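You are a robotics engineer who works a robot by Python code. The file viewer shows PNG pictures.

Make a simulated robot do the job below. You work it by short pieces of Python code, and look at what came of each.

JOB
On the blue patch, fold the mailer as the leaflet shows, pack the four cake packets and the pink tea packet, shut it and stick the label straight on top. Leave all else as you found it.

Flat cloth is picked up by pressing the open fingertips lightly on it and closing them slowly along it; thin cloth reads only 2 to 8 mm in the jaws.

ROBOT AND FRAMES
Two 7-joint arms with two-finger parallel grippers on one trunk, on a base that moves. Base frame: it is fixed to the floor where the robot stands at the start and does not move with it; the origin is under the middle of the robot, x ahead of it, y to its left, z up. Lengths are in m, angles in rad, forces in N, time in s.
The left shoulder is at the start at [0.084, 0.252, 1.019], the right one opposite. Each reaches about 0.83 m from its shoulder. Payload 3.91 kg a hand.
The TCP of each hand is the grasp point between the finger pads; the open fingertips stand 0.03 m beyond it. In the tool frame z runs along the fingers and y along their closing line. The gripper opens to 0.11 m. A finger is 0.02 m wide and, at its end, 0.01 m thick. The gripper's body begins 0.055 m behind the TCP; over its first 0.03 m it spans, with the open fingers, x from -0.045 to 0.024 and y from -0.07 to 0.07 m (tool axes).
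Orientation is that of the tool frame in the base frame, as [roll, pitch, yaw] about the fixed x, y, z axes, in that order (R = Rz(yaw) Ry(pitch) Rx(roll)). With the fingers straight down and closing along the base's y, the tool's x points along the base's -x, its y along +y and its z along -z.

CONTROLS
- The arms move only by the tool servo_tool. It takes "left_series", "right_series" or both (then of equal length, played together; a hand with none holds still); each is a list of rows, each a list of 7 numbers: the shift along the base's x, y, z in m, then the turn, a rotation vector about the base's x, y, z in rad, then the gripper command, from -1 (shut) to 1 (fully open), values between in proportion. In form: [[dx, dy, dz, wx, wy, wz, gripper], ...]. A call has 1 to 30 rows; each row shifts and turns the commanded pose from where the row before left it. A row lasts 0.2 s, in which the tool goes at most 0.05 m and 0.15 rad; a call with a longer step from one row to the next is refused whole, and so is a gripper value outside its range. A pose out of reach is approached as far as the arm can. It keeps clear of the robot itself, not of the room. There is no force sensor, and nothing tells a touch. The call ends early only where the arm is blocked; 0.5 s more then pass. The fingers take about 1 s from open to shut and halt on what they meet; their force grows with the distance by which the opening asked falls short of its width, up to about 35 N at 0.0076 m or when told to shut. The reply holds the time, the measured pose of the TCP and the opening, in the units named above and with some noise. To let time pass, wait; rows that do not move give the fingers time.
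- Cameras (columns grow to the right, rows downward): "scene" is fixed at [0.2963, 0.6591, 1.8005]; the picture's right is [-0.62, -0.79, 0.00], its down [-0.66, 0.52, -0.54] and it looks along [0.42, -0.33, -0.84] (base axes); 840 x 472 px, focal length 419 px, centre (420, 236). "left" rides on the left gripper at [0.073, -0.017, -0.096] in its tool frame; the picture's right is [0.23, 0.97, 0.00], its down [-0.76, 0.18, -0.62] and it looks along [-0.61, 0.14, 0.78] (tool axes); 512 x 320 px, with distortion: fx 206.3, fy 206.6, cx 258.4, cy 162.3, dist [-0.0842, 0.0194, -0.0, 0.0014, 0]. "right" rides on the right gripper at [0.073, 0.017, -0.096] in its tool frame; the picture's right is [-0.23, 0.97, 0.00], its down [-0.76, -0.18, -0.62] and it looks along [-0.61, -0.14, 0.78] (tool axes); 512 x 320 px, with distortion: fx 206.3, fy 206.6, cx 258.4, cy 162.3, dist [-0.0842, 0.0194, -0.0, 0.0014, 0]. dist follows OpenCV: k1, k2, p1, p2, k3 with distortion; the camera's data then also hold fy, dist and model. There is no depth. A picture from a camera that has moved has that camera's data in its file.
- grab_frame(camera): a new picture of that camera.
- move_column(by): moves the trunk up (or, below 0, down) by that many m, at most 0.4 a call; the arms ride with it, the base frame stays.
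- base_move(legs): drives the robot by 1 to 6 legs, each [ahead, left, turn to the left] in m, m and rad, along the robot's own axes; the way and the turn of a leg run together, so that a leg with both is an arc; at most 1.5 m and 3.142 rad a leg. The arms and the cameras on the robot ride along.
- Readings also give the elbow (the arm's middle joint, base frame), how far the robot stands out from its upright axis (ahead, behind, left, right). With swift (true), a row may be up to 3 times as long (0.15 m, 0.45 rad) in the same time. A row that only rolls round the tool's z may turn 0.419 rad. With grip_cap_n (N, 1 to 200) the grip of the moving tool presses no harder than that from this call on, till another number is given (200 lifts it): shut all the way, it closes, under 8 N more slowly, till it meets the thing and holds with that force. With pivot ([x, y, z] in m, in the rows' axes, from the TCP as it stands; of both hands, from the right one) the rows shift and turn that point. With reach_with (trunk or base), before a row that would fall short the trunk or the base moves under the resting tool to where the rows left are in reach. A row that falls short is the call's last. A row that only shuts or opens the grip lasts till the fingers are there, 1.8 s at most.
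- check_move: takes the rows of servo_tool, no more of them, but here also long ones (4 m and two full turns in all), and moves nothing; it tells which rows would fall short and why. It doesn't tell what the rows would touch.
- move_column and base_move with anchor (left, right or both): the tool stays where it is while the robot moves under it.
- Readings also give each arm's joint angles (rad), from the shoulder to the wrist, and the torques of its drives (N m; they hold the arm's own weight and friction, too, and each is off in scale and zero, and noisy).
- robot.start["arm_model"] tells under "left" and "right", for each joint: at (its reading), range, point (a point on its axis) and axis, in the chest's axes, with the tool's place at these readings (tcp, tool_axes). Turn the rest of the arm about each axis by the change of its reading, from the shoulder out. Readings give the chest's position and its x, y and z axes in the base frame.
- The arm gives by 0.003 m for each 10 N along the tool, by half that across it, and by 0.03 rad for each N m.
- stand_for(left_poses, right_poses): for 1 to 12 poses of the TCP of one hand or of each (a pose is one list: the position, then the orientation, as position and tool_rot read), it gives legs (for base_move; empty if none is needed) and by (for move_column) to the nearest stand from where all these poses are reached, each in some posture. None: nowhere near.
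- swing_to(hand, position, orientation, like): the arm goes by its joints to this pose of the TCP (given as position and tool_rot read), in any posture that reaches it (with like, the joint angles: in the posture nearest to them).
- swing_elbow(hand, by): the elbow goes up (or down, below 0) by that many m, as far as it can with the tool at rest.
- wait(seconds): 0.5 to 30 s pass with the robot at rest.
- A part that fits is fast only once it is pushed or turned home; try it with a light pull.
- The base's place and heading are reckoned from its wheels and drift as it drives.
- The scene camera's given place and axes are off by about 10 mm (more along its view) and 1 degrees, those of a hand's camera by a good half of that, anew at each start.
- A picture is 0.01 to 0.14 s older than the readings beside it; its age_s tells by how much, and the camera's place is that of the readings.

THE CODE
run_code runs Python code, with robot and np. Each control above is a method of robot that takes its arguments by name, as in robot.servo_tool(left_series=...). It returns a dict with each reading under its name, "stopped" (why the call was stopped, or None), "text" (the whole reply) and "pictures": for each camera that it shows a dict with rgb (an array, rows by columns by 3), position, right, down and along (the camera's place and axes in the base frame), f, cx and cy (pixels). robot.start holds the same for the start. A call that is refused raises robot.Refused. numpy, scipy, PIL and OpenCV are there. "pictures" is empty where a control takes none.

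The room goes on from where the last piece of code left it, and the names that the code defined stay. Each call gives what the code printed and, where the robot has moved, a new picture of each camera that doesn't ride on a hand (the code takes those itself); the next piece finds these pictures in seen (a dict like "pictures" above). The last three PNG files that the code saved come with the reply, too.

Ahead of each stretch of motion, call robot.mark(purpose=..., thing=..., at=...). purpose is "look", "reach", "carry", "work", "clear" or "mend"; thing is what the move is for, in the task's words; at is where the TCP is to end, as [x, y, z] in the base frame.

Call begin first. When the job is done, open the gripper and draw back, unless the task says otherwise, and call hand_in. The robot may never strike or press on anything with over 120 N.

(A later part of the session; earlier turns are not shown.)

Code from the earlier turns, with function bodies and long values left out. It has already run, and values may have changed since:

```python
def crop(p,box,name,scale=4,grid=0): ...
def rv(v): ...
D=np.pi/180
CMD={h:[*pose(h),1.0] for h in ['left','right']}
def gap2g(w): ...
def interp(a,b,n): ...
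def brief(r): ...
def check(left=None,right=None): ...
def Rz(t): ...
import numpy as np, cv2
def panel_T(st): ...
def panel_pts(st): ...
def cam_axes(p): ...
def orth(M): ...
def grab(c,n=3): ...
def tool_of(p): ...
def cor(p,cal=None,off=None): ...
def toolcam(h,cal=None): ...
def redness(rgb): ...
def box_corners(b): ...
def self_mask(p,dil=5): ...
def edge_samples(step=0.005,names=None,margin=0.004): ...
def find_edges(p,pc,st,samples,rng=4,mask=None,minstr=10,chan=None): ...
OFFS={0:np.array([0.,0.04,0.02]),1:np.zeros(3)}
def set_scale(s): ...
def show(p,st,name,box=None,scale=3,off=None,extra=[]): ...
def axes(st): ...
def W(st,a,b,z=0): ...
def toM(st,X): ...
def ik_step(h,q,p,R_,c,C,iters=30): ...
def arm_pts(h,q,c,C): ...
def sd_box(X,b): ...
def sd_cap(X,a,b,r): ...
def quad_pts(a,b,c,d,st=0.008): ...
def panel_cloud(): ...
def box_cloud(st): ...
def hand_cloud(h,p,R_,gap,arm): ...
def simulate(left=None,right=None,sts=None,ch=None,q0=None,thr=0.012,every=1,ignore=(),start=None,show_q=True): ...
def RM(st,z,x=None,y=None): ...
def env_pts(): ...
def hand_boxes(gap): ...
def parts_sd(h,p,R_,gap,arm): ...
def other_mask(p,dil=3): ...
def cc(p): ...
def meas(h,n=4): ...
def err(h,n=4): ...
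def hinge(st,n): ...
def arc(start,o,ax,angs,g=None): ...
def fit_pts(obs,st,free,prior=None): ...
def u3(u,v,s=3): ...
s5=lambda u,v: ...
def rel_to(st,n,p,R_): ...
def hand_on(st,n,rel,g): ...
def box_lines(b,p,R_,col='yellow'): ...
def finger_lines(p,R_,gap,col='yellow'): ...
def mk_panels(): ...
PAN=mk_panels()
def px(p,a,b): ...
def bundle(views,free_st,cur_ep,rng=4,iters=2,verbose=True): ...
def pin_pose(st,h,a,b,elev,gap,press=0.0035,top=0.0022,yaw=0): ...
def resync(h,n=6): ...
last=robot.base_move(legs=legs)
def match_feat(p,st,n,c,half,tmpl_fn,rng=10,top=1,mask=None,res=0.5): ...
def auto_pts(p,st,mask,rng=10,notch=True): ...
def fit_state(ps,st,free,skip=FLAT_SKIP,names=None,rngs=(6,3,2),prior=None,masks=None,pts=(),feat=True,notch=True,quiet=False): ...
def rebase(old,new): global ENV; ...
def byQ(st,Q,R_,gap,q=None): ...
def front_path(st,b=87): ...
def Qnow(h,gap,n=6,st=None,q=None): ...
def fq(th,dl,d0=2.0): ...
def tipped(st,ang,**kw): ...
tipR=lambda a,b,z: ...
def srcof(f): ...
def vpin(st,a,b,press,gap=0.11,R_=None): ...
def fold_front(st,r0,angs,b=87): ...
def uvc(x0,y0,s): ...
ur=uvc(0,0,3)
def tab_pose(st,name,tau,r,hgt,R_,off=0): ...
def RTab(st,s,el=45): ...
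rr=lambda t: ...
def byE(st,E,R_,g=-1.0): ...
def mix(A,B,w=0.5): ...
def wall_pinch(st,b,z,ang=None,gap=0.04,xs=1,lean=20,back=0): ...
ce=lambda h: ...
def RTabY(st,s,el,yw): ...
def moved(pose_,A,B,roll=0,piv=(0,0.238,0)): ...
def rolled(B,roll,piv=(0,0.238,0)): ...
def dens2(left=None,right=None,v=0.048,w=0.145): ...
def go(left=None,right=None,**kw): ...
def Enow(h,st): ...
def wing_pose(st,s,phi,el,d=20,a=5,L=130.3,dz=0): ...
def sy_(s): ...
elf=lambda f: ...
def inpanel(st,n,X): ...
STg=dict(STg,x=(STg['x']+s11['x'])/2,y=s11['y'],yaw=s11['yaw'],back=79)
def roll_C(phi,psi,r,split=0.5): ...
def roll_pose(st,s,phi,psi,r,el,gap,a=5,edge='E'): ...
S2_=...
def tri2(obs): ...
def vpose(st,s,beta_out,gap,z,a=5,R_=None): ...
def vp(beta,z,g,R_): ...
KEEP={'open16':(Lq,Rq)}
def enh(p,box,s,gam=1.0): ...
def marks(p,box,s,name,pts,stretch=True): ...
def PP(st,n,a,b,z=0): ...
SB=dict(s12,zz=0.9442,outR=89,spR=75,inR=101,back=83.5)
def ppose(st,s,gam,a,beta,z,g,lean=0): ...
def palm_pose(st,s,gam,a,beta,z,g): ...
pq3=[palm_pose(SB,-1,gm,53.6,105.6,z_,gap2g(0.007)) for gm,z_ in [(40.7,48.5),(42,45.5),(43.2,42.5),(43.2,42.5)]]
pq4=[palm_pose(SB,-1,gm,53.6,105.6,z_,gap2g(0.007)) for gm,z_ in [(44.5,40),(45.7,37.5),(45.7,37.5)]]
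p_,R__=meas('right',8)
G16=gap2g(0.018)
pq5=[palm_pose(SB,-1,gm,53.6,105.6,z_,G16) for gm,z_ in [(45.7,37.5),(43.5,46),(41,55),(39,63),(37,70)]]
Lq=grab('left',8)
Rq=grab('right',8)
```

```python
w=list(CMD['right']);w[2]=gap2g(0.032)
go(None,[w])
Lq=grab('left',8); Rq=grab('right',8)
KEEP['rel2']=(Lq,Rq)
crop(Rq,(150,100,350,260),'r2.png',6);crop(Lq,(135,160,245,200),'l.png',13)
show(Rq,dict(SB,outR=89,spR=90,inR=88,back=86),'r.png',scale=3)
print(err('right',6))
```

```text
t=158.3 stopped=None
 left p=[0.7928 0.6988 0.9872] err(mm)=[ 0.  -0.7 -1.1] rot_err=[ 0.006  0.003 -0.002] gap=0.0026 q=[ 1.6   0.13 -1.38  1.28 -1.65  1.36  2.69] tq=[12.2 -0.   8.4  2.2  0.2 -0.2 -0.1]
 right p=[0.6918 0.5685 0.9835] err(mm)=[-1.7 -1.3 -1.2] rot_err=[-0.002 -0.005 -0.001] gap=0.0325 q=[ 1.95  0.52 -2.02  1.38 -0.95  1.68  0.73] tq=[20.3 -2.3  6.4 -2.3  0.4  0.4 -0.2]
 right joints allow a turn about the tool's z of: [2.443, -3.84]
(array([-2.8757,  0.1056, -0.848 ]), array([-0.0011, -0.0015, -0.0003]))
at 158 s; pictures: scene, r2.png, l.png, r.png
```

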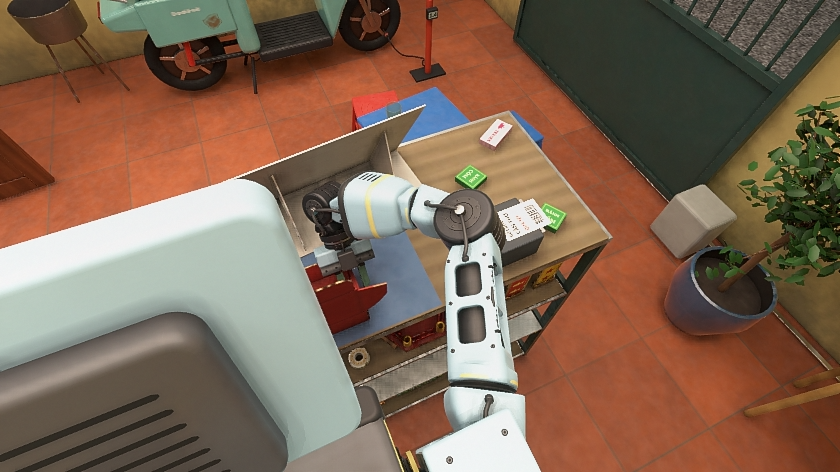

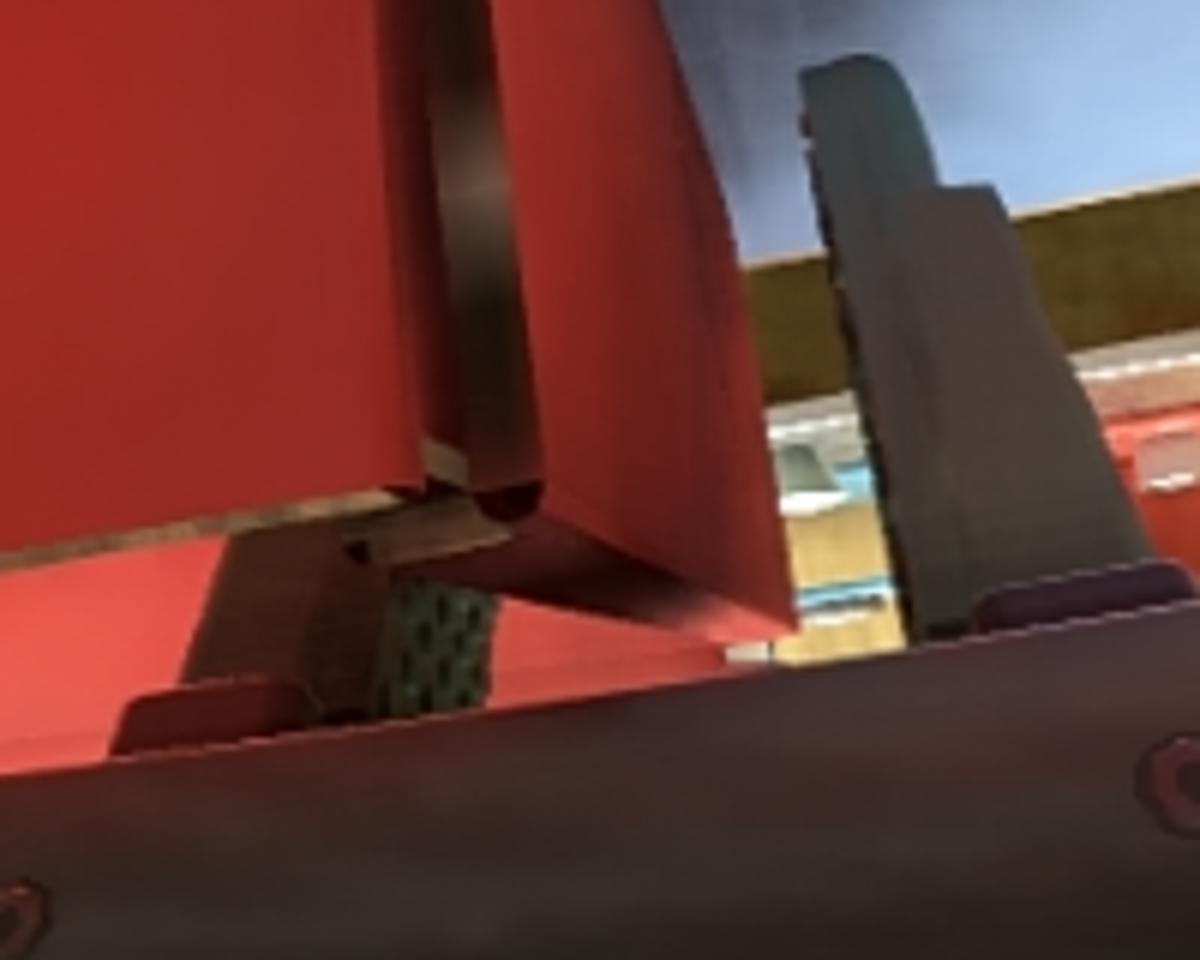

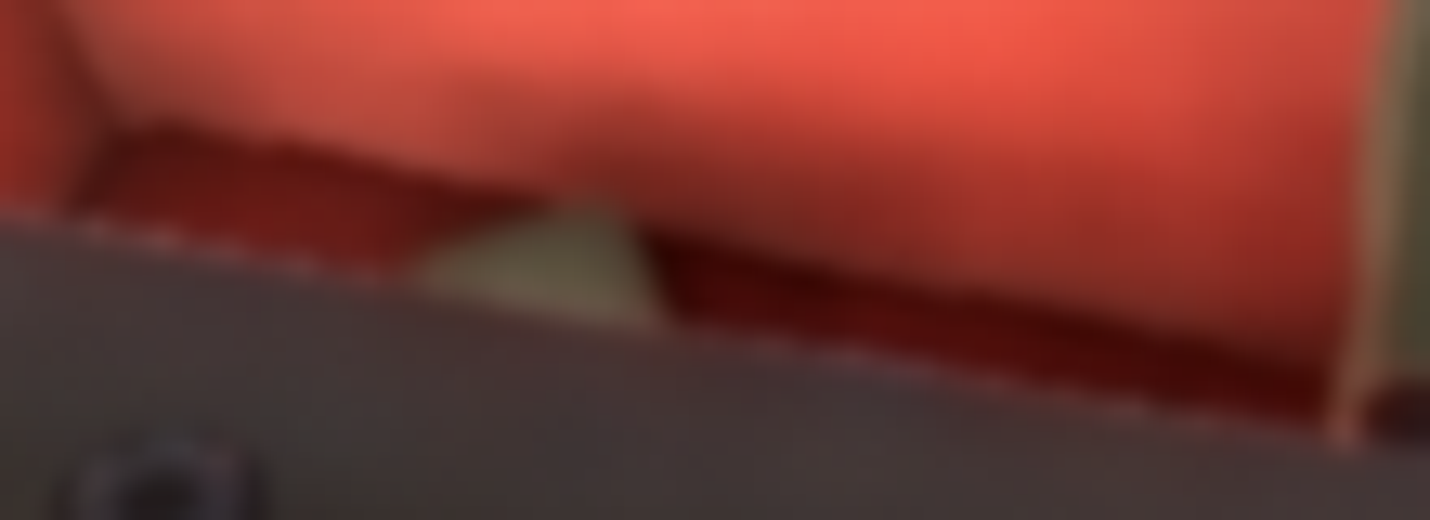

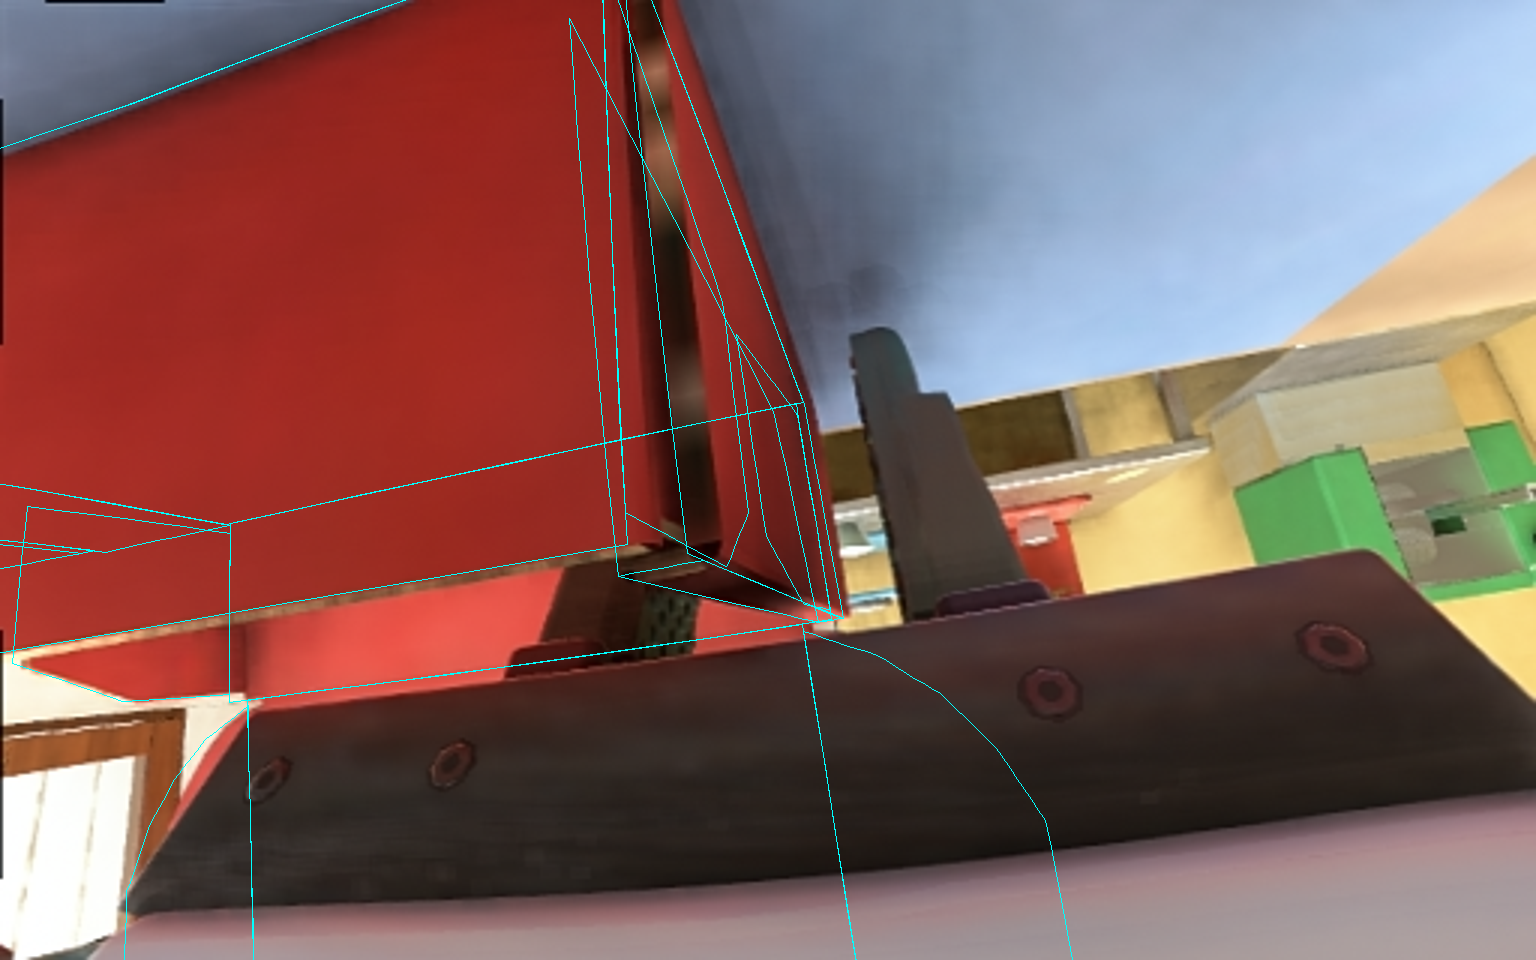

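```python
SB=dict(STg,outR=89,spR=90,inR=89,back=85.5,front=87.5,ftR=90,btR=90,ftL=93,btL=95)
resync('right');resync('left')
print(np.round(toM(SB,CMD['right'][0])*1000,1))
holdR=palm_pose(SB,-1,37,53.6,105.6,71,gap2g(0.003))
print(np.round(toM(SB,holdR[0])*1000,1))
RWL=RTab(SB,1,52)
c0=CMD['left'];up1=[c0[0]-c0[1][:,2]*0.066,c0[1],gap2g(0.022)]
topL=byE(SB,(-5,251,70),RWL)
mids=interp(up1,topL,12)
for i,w in enumerate(mids):
    s_=(i+1)/12; w[0]=w[0]+np.array([0,0,0.02*np.sin(np.pi*s_)]); w[2]=max(-1,gap2g(0.022-0.0056*(i+1)))
pL=[list(c0),list(c0),[c0[0],c0[1],gap2g(0.022)],[c0[0]-c0[1][:,2]*0.02,c0[1],gap2g(0.022)],up1]+mids+[byE(SB,(-5,253,45),RWL),byE(SB,(-5,251,21),RWL)]
PIVR=(0,-0.1088,0)
ro_=[0]*12+[1,2.3,3.6,4.8,5.7,6.0,6.0]
pR=[moved(holdR,SB,SB,r_,piv=PIVR) for r_ in ro_]
sts=[rolled(SB,r_,piv=PIVR) for r_ in ro_]
print(len(pL),len(pR))
q=simulate(pL,pR,sts,thr=0.02,ignore=[('right',p_,n) for n in PAN for p_ in ['fingers','body']]);print(check(pL,pR))
```

```text
[  -2.2 -104.5   39.7]
[   1.3 -105.6   41.5]
19 19
   ('left', 'fingers', 'base') 12.4 mm @0
   ('left', 'fingers', 'front') -1.9 mm @0
   ('left', 'fingers', 'inL') 18.7 mm @17
   ('left', 'fingers', 'table') 8.7 mm @18
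   ('right', 'fingers', 'table') 11.6 mm @17
left q end [ 1.29  0.96 -1.15  1.92 -1.43  1.13  0.8 ] margin [1.28 0.53 1.19 0.56 1.21 0.55 0.3 ] elbow [-0.227  0.755  0.178]
right q end [ 1.93  0.57 -1.99  1.37 -0.93  1.66  0.65] margin [1.02 0.92 0.55 1.15 1.91 0.32 2.28] elbow [-0.11  -0.161  0.293]
every row is in reach
at 158 s; pictures: scene
```

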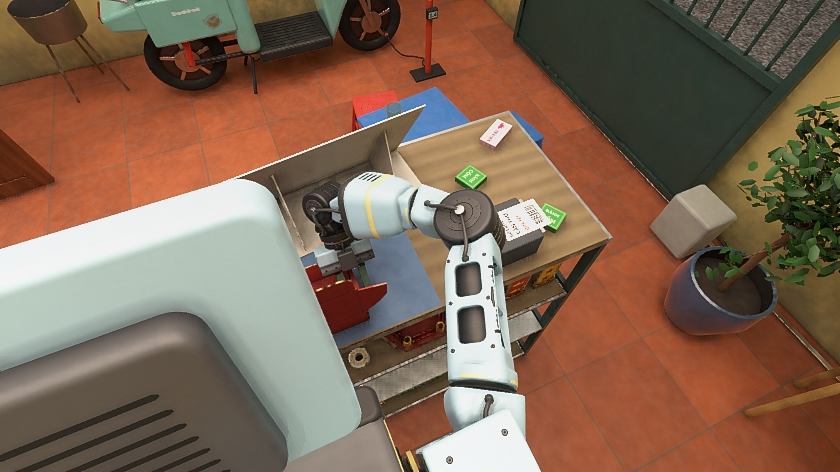

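```python
holdR=[W(SB,-0.0022,-0.1052,0.040),CMD['right'][1],gap2g(0.003)]
pR=[moved(holdR,SB,SB,r_,piv=PIVR) for r_ in ro_]
robot.mark(purpose='reach',thing='mailer left side wall',at=[float(v) for v in pL[-1][0]])
go(pL,pR)
Sq=grab('scene',3);Lq=grab('left',3); Rq=grab('right',3)
s1=sts[-1]
show(Lq,s1,'l.png',scale=3,box=(0,0,512,260));show(Rq,s1,'r.png',scale=2); show(Sq,s1,'s.png',off=OFFS[0],box=(280,200,480,360),scale=5)
print(err('left',6),err('right',6))
```

```text
t=163.6 stopped=None
 left p=[0.7741 0.9432 0.9796] err(mm)=[-0.8  0.8 -3.1] rot_err=[-0.002 -0.003 -0.   ] gap=0.0000 q=[ 1.27  0.96 -1.13  1.93 -1.44  1.13  0.8 ] tq=[ 9.8  4.   9.7  2.5  0.5 -0.4 -0. ]
 right p=[0.6922 0.5635 0.9859] err(mm)=[ 2.7 -1.7  1.5] rot_err=[-0.009  0.003  0.001] gap=0.0092 q=[ 1.93  0.57 -1.99  1.37 -0.93  1.66  0.66] tq=[20.2 -1.9  6.5 -1.9  0.5  0.1 -0.2]
 left joints allow a turn about the tool's z of: [3.665, -2.269] | right joints allow a turn about the tool's z of: [2.618, -3.84]
(array([-2.4135, -0.2915, -1.7897]), array([ 0.0005, -0.0007, -0.0017])) (array([ 1.9386, -0.3149, -0.6364]), array([-0.0099,  0.0012, -0.0004]))
at 164 s; pictures: scene, l.png, r.png, s.png
```

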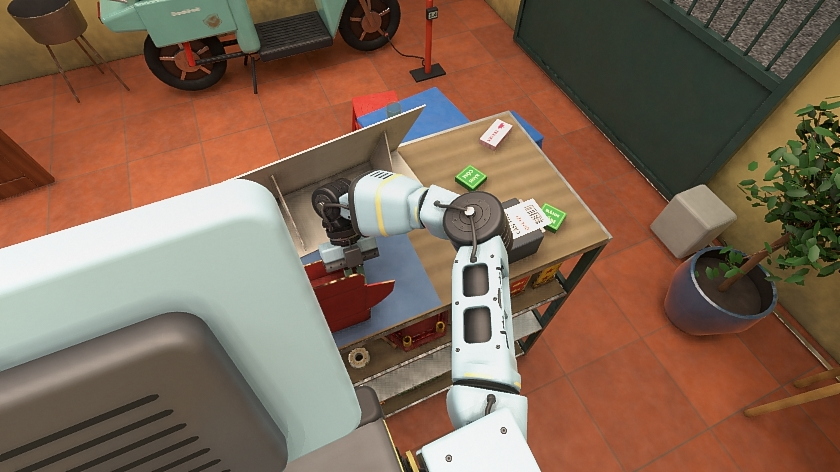

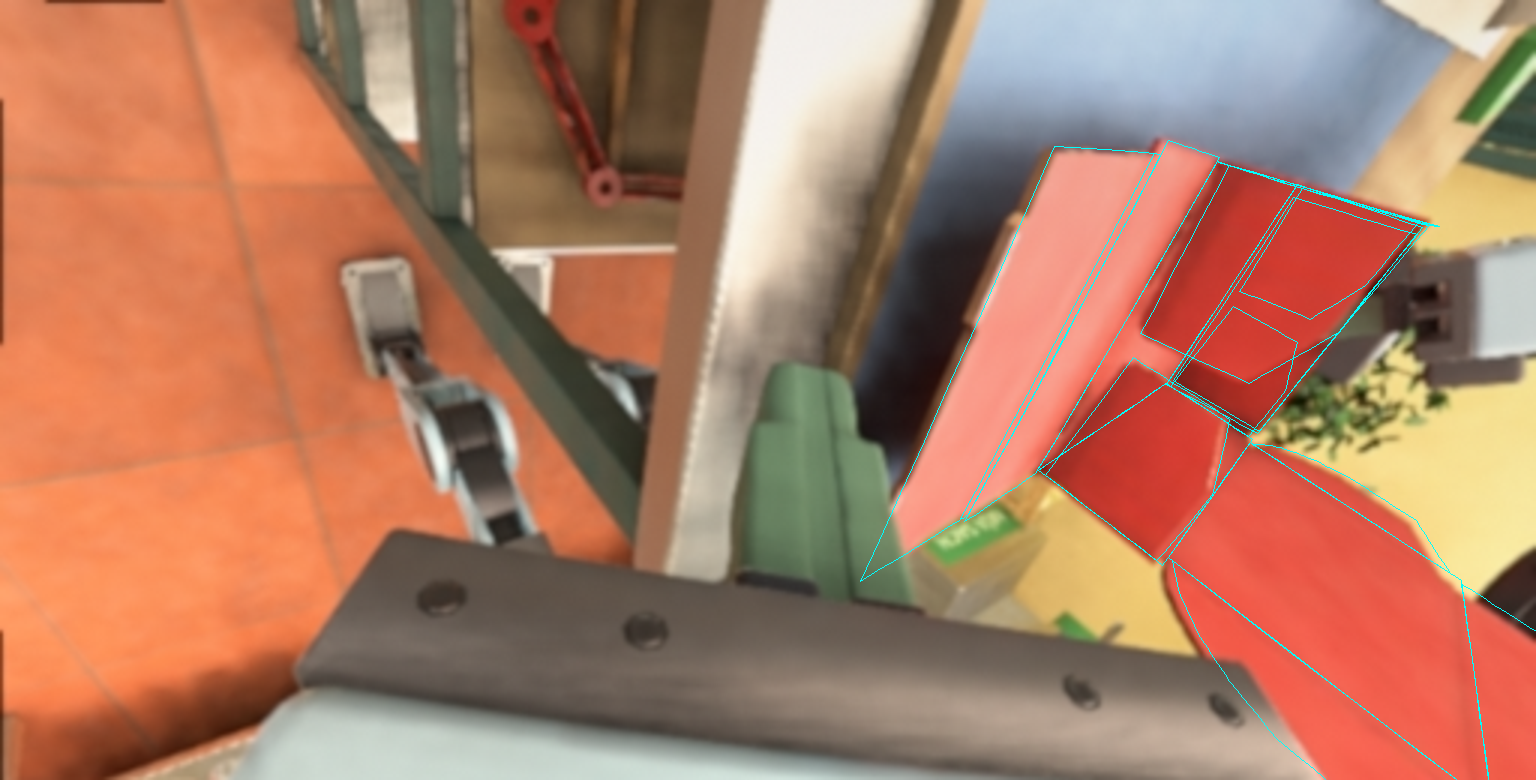

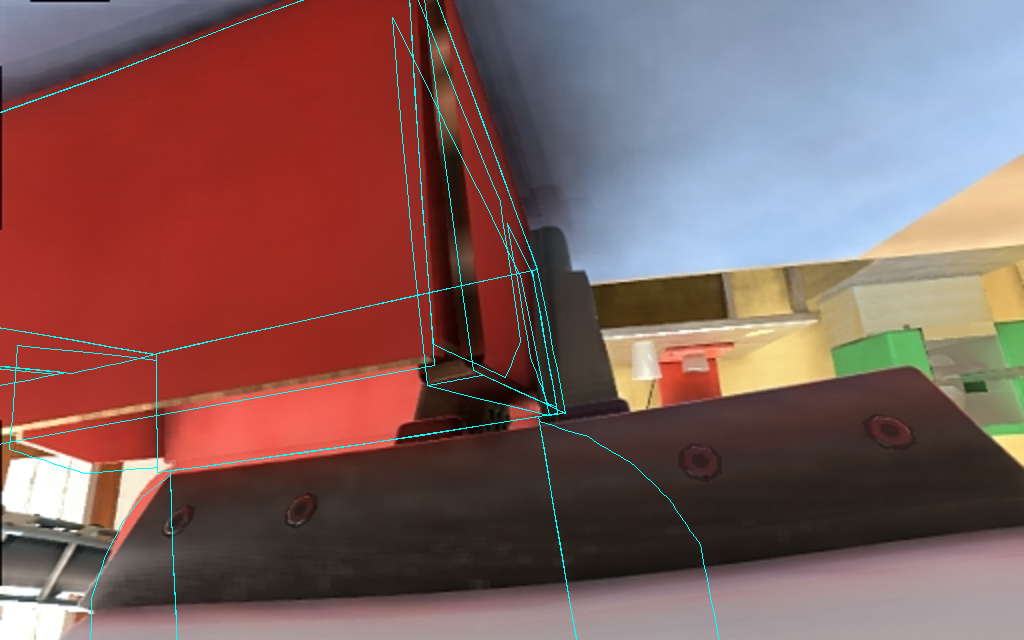

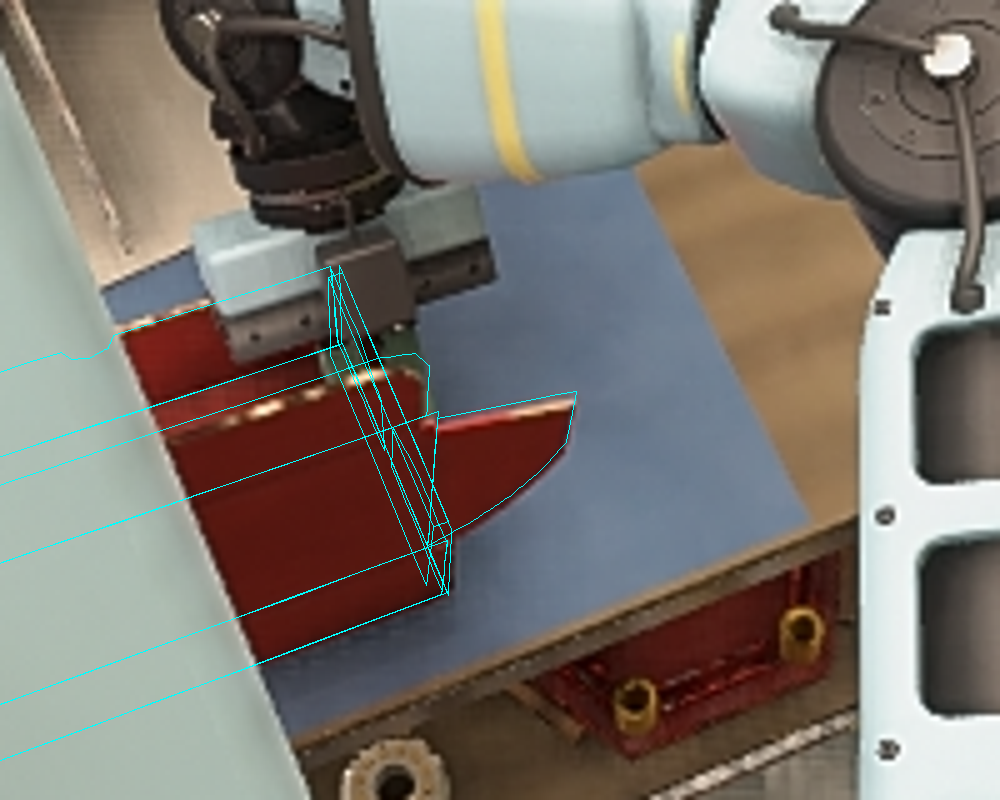

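```python
obs=[(Lq,'inL',(61.3,242),ur(1050,150)),(Lq,'outL',(68,174),ur(1161,140)),(Lq,'outL',(-68,174),ur(958,524)),(Lq,'back',(-68.5,107.2),ur(1040,470)),(Lq,'ftL',(112,169.5),ur(1250,383)),(Lq,'front',(130.3,107.2),ur(1430,222)),
(Lq,'btL',(-112,169.5),ur(1220,430)),(Lq,'btL',(-125.7,143),ur(1210,493)),(Lq,'back',(-131,107.2),ur(1160,562)),(Lq,'ftL',(70.3,169.5),ur(1142,333))]
s13=fit_pts(obs,s1,['x','y','zz','yaw','roll','front','back','ftL','btL'],prior={'front':3,'zz':0.003,'x':0.003,'y':0.003,'yaw':0.01,'roll':0.02})
T=panel_T(dict(s13,z=s13['zz']))
for a_ in [60,0,-60]: print(np.round(toM(SB,T['inL'][0]@np.array([a_,238,-1.1])/1000+T['inL'][1])*1000,1))
print(Enow('left',SB))
resync('left')
AL=-8
def wing_pose2(st,s,phi,el,d=20,a=5):
    f=phi*D;e=el*D
    T_=np.array([107.7,1.1])+130.3*np.array([np.cos(f),np.sin(f)])+1.1*np.array([np.sin(f),-np.cos(f)])
    E=T_-d*np.array([np.cos(e),np.sin(e)]);R_=RTab(st,s,el);sy=1 if RTab(st,s,45)[2,1]>0 else -1
    return [W(st,a/1000,s*E[0]/1000,E[1]/1000)-R_@np.array([0,sy*0.01,0.03]),R_,-1.0]
ins=[byE(SB,(AL,237,17),RWL),byE(SB,(AL,224,16.5),RWL)]
ph=[15,19,25,33,41,49,57]
up=[wing_pose2(SB,1,f,elf(f),a=AL) for f in ph]
p2=[roll_pose(SB,1,*v,a=AL) for v in S2_]
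flatR=moved(holdR,SB,SB,-1.5,piv=PIVR);flatR[0]=flatR[0]-[0,0,0.001]
pR=[list(CMD['right'])]*2+interp(CMD['right'],flatR,3)
sts=[s13]*2+[dict(SB,outL=f) for f in ph]+[dict(SB,outL=v[0],spL=v[1]/2,inL=v[1]/2) for v in S2_]
q=simulate(ins+up+p2,pR,sts,thr=0.02,ignore=[('right',p_,n) for n in PAN for p_ in ['fingers','body']]);print(check(ins+up+p2,pR))
```

```text
res [-0.4 -0.1  0.6  0.6  1.2 -0.9 -0.4  0.5 -0.2 -0.9  1.4  0.4  0.  -2.5 -1.4  1.  -0.1  0.3 -0.4  0.1]
x=0.7161±0.0013, y=0.6707±0.0018, zz=0.9535±0.0011, yaw=-0.2276±0.0051, roll=0.1099±0.0076, front=86.5345±0.6554, back=85.7772±1.0796, ftL=94.8674±2.9903, btL=86.2610±4.0914
  centre in F0 [  2.2984 142.6794   9.2838] yaw 0.9629911363373853
[ 59.1 236.2  35.3]
[ -0.9 236.   35.3]
[-60.9 235.9  35.3]
[ -7.3 250.2  19.2]
   ('left', 'fingers', 'inL') 0.9 mm @2
   ('left', 'fingers', 'outL') 10.3 mm @18
   ('left', 'fingers', 'spL') 10.3 mm @18
   ('left', 'fingers', 'table') 4.5 mm @1
   ('right', 'fingers', 'table') 8.8 mm @4
left q end [ 1.74  0.18 -1.42  1.63 -1.66  1.71  1.44] margin [1.17 0.58 1.14 0.54 1.2  0.25 1.56] elbow [-0.081  0.531  0.251]
right q end [ 1.95  0.52 -2.02  1.38 -0.96  1.68  0.75] margin [1.02 0.92 0.54 1.13 1.9  0.33 2.25] elbow [-0.102 -0.145  0.298]
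every row is in reach
at 164 s; pictures: scene
```

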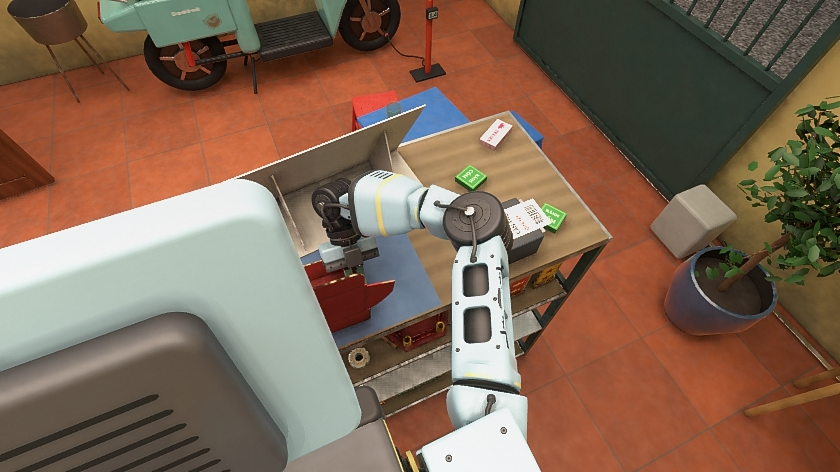

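```python
Lq=grab('left',8)
show(Lq,dict(s13,btL=95,ftL=93),'l.png',box=(330,40,480,200),scale=7); crop(Lq,(330,40,480,200),'l2.png',7)
show(Rq,dict(s13,btL=95,ftL=93),'r.png',box=(0,170,120,260),scale=8)
```

```text
at 164 s; pictures: l.png, l2.png, r.png
```

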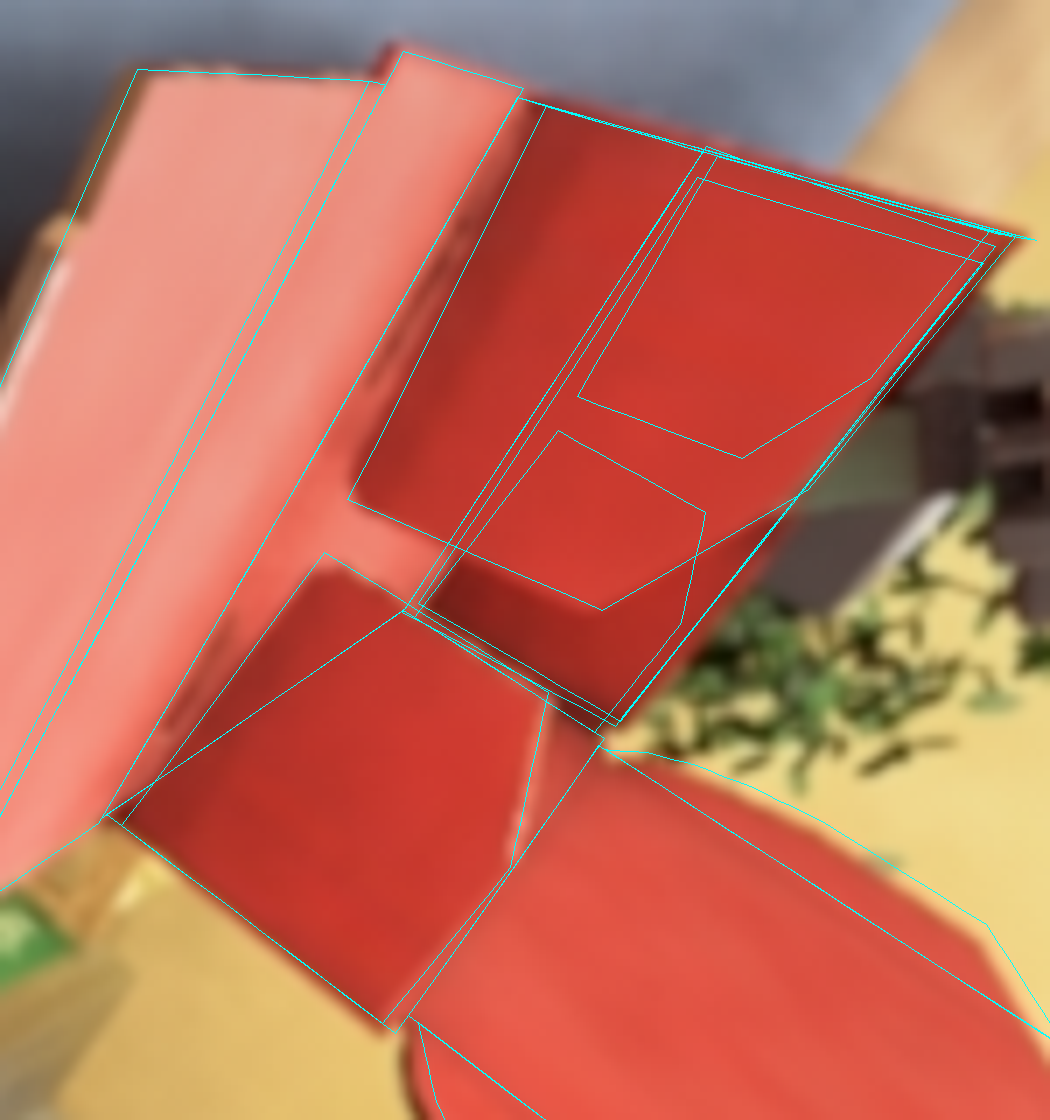

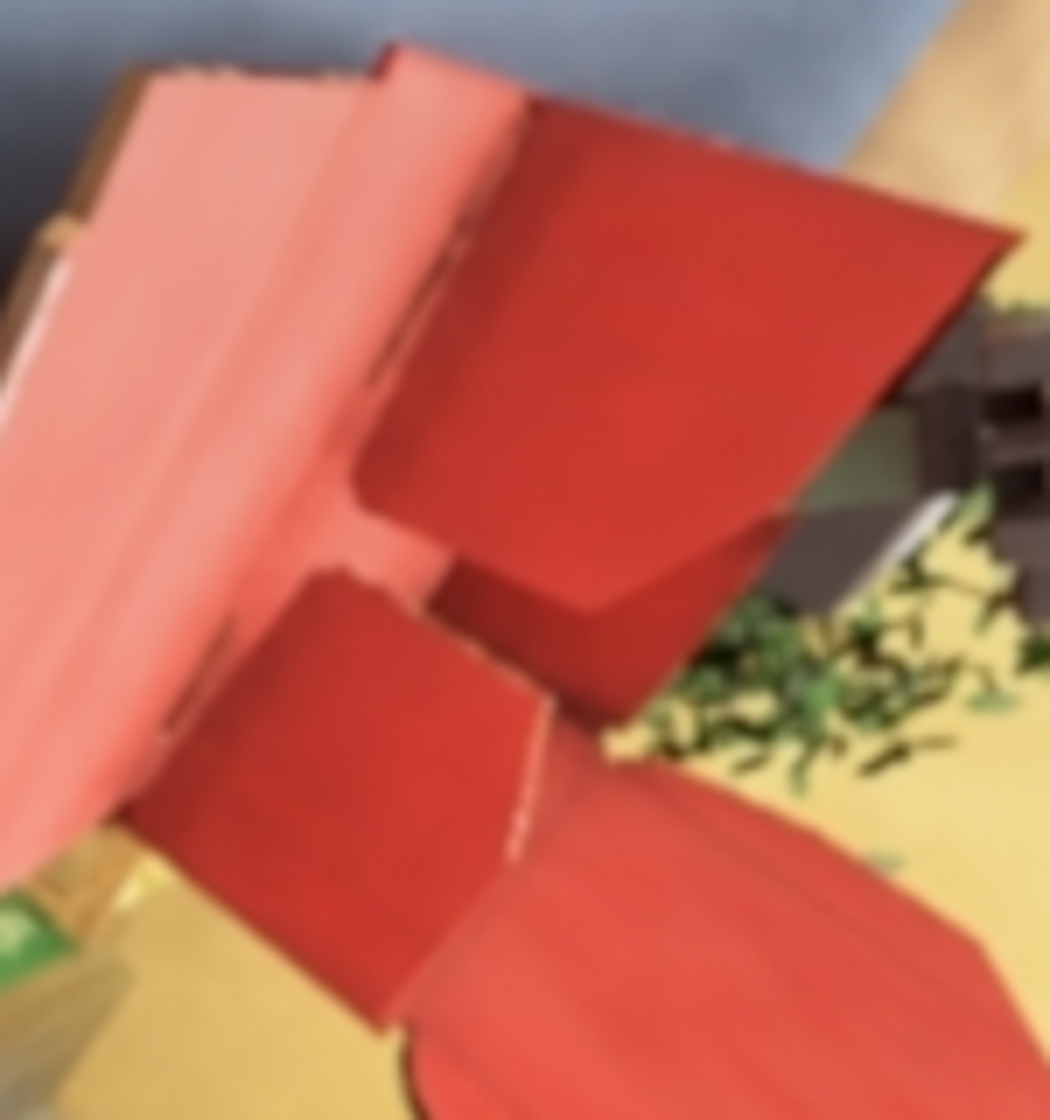

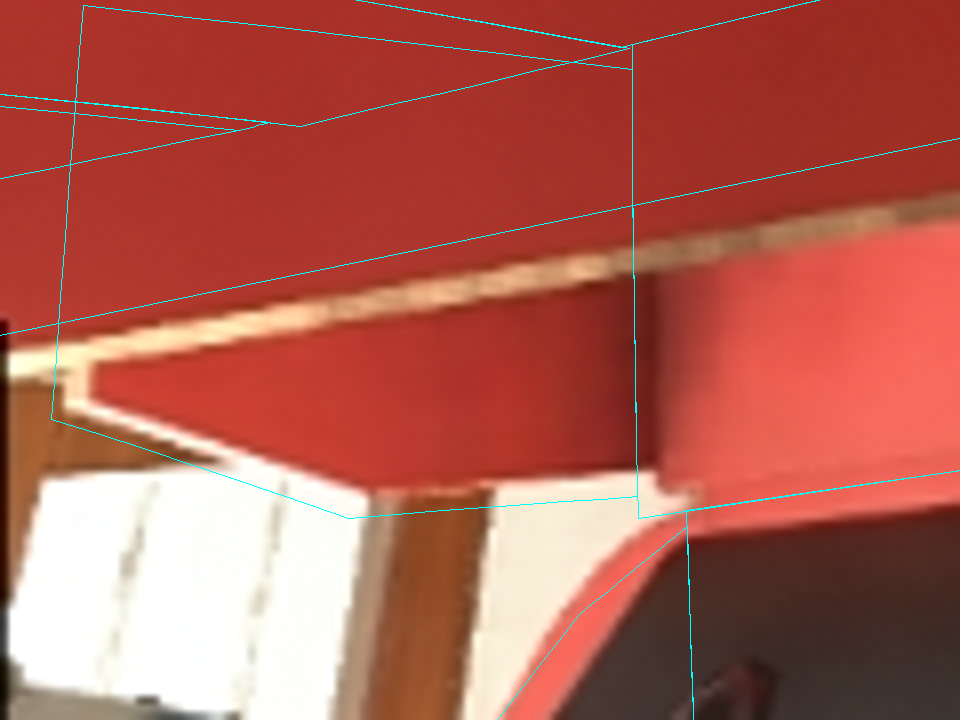

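```python
robot.mark(purpose='work',thing='mailer left side wall',at=[float(v) for v in p2[-1][0]])
go(ins+up+p2,pR)
Sq=grab('scene',3);Lq=grab('left',4); Rq=grab('right',4)
s1=dict(SB,outL=89,spL=40,inL=50)
show(Lq,s1,'l.png',scale=3,box=(0,0,512,260));show(Rq,s1,'r.png',scale=2)
print(err('left',6),err('right',6))
```

```text
t=167.8 stopped=None
 left p=[0.7313 0.7605 1.0449] err(mm)=[ 2.  -0.3  0.6] rot_err=[-0.001  0.002  0.002] gap=0.0519 q=[ 1.74  0.18 -1.42  1.62 -1.66  1.7   1.43] tq=[12.1  0.   9.6 -0.4 -0.5 -0.   0. ]
 right p=[0.6939 0.5684 0.9867] err(mm)=[ 3.2 -1.9  3.6] rot_err=[ 0.003 -0.003 -0.001] gap=0.0092 q=[ 1.94  0.52 -2.02  1.36 -0.96  1.69  0.74] tq=[20.2 -2.6  5.6 -2.4  0.2  0.6  0. ]
 left joints allow a turn about the tool's z of: [4.363, -1.571] | right joints allow a turn about the tool's z of: [2.443, -3.84]
(array([ 2.6068, -0.9548,  3.8582]), array([-0.0011,  0.0038, -0.0005])) (array([ 1.5999, -1.0477,  2.9113]), array([ 0.0049, -0.0022, -0.0008]))
at 168 s; pictures: scene, l.png, r.png
```

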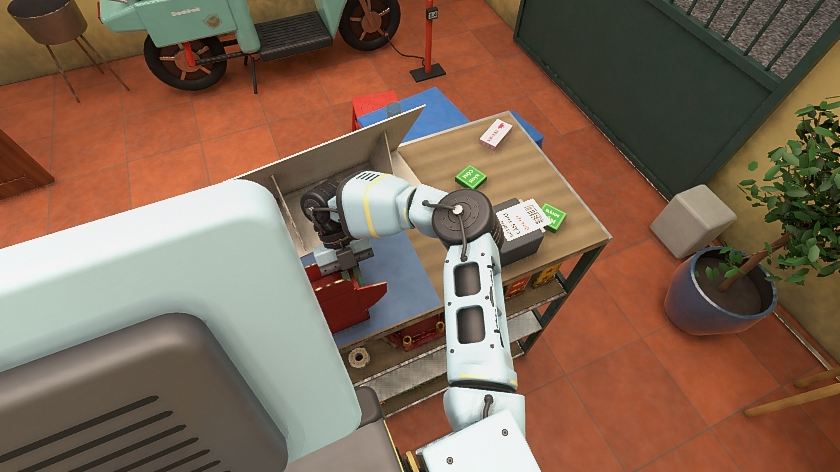

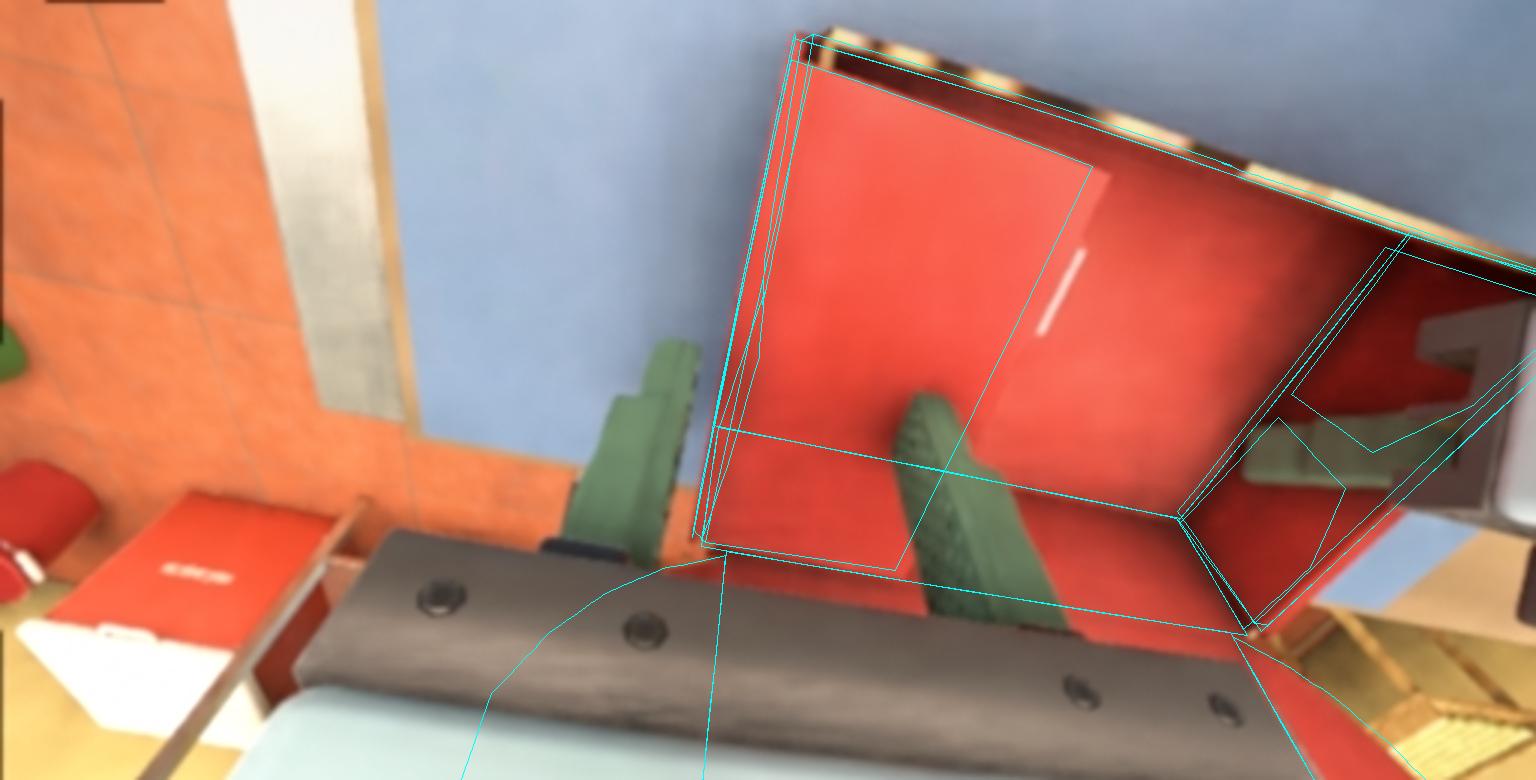

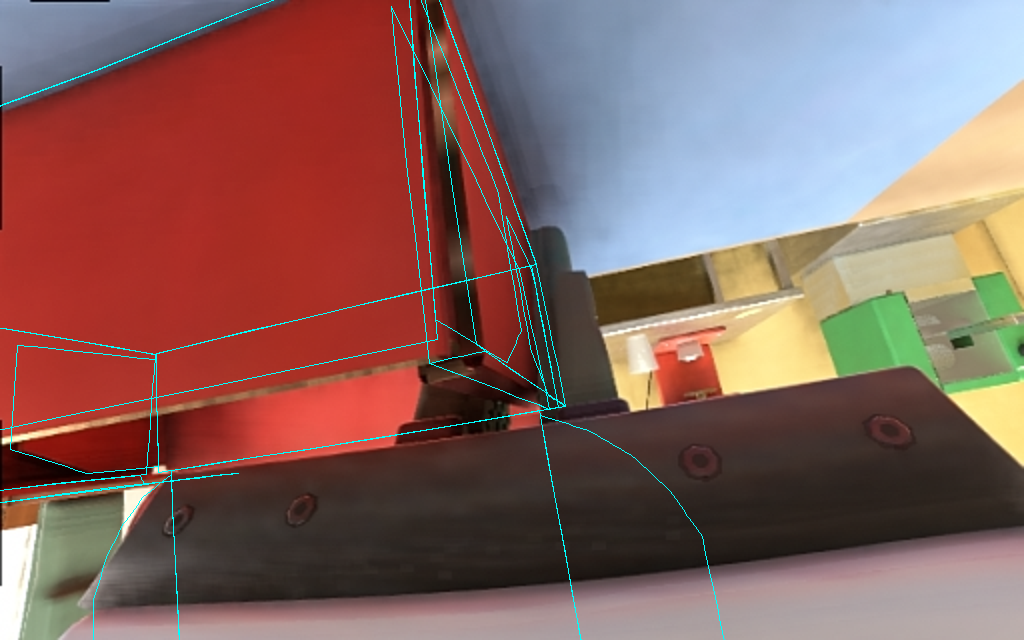

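```python
Lq=grab('left',8)
obs=[(Lq,'inL',(61.3,242,-1.1),ur(1109,176)),(Lq,'front',(130.3,107.2,-1.1),ur(829,27)),(Lq,'outL',(68,174,-1.1),ur(795,31)),(Lq,'front',(130.3,11),ur(1194,150)),(Lq,'front',(130.3,-11),ur(1290,187)),(Lq,'back',(-131,-107.2),ur(1258,636))]
obs=obs[:3]
s14=fit_state([Lq],dict(SB,outL=89,spL=40,inL=48),['x','y','yaw','front','outL','inL'],skip=set(),names=['front'],feat=False,pts=obs,rngs=(0,),prior={'x':0.003,'y':0.004,'yaw':0.004,'front':1,'outL':0.7,'inL':3})
print(np.round(toM(SB,[s14['x'],s14['y'],s14['zz']])*1000,1))
show(Lq,s14,'l.png',scale=3,box=(0,0,512,260))
p_,R__=meas('left',10)
for sg in [1,-1]: print(np.round(toM(s14,p_+R__@np.array([0,sg*0.026,0.03]))*1000,1),inpanel(s14,'inL',p_+R__@np.array([0,sg*0.026,0.03])))
print(np.round(toM(s14,CMD['left'][0])*1000,1),np.round(toM(s14,p_)*1000,1))
```

```text
fit [] pts [ 0.2 -1.1 -0.5 -0.1  0.3  1.2] 
   x=0.7163±0.0004, y=0.6693±0.0005, yaw=-0.2337±0.0036, front=87.4±0.4, outL=88.0±0.4, inL=45.3±1.3
  centre in F0 [  2.9 141.4   0. ] yaw 0.61
[ 0.2 -1.9  0. ]
[-5.8 65.6 74. ] [ -5.8 218.    0.1]
[ -6.  117.6  73.9] [ -6.  166.4  -5.9]
[ -8.6  92.  100.1] [ -5.8  91.7 104. ]
at 168 s; pictures: l.png
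```

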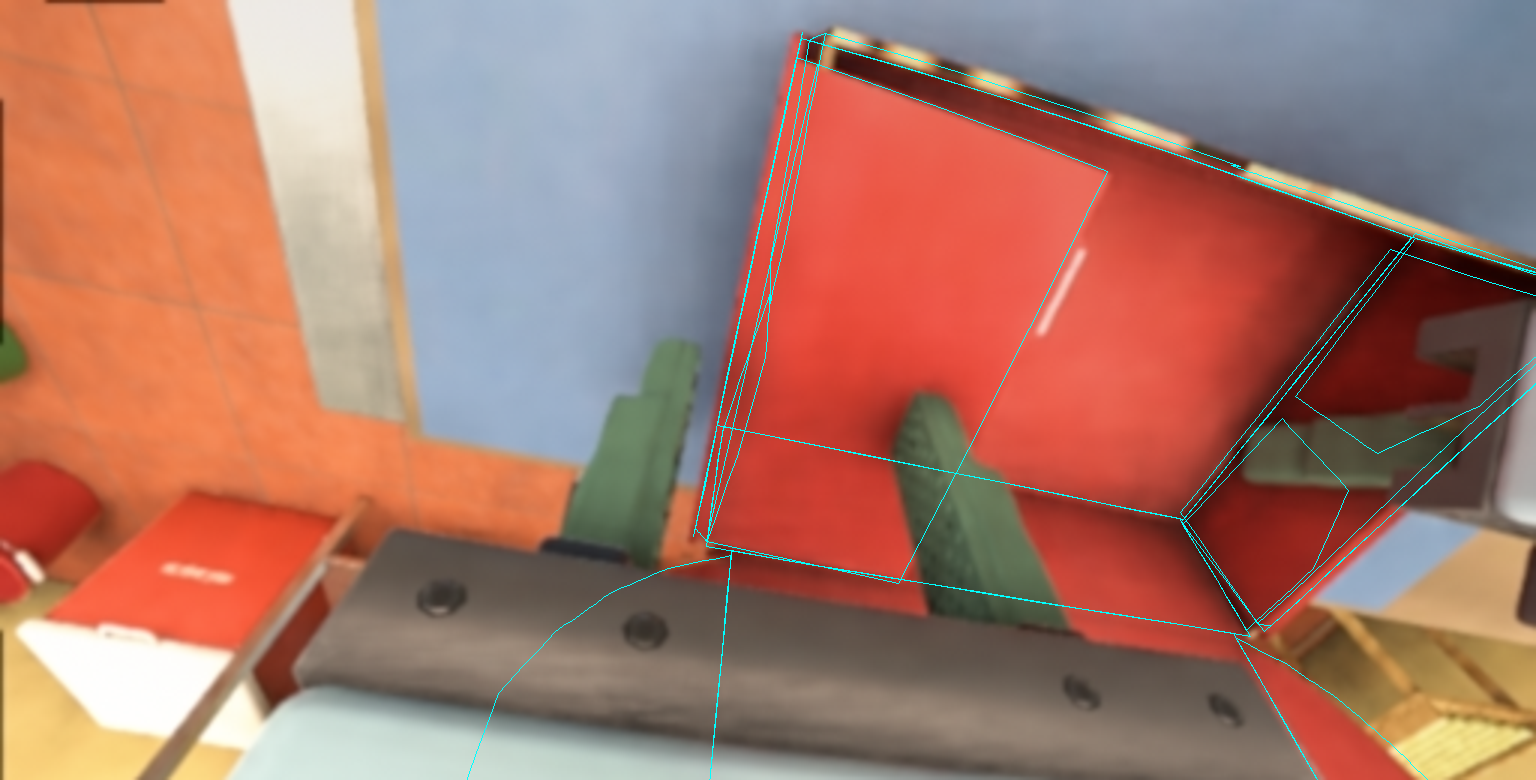

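```python
pl=grab('left');pr=grab('right');ps=grab('scene')
show(pl,s14,'l.png',scale=2.5)
crop(pr,(0,0,512,320),'r.png',2.5)
crop(ps,(0,0,840,472),'s.png',1.6)
print(s14)
print(brief(last))
print(last['left_joint angles'],last['right_joint angles'])
print([k for k in last.keys()])
```

```text
{'x': 0.7163436265708606, 'y': 0.6693189862060924, 'yaw': -0.2336511369373256, 'back': 85.5, 'lid': 0, 'front': 87.41687161694351, 'roll': 0, 'zz': 0.9442, 'tuck': 0, 'earL': 0, 'earR': 0, 'ftL': 93, 'btL': 95, 'ftR': 90, 'btR': 90, 'outR': 89, 'spR': 90, 'inR': 89, 'outL': 87.97148049318425, 'spL': 40, 'inL': 45.31759066838636}
t=167.8 stopped=None
 left p=[0.7313 0.7605 1.0449] err(mm)=[ 2.  -0.3  0.6] rot_err=[-0.001  0.002  0.002] gap=0.0519 q=[ 1.74  0.18 -1.42  1.62 -1.66  1.7   1.43] tq=[12.1  0.   9.6 -0.4 -0.5 -0.   0. ]
 right p=[0.6939 0.5684 0.9867] err(mm)=[ 3.2 -1.9  3.6] rot_err=[ 0.003 -0.003 -0.001] gap=0.0092 q=[ 1.94  0.52 -2.02  1.36 -0.96  1.69  0.74] tq=[20.2 -2.6  5.6 -2.4  0.2  0.6  0. ]
 left joints allow a turn about the tool's z of: [4.363, -1.571] | right joints allow a turn about the tool's z of: [2.443, -3.84]
[1.745, 0.183, -1.422, 1.621, -1.656, 1.703, 1.431] [1.944, 0.517, -2.016, 1.365, -0.962, 1.691, 0.745]
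['stopped', 'text', 'clock', 'left_position', 'left_tool_rot', 'left_finger_gap', 'left_joint angles', 'left_joint torques', 'left_elbow', 'right_position', 'right_tool_rot', 'right_finger_gap', 'right_joint angles', 'right_joint torques', 'right_elbow', "left joints allow a turn about the tool's z of", "right joints allow a turn about the tool's z of", 'trunk travel left (down, up)', 'robot x, y, heading', 'stands out', 'chest position', 'chest axes', 'pictures']
at 168 s; pictures: l.png, r.png, s.png
```

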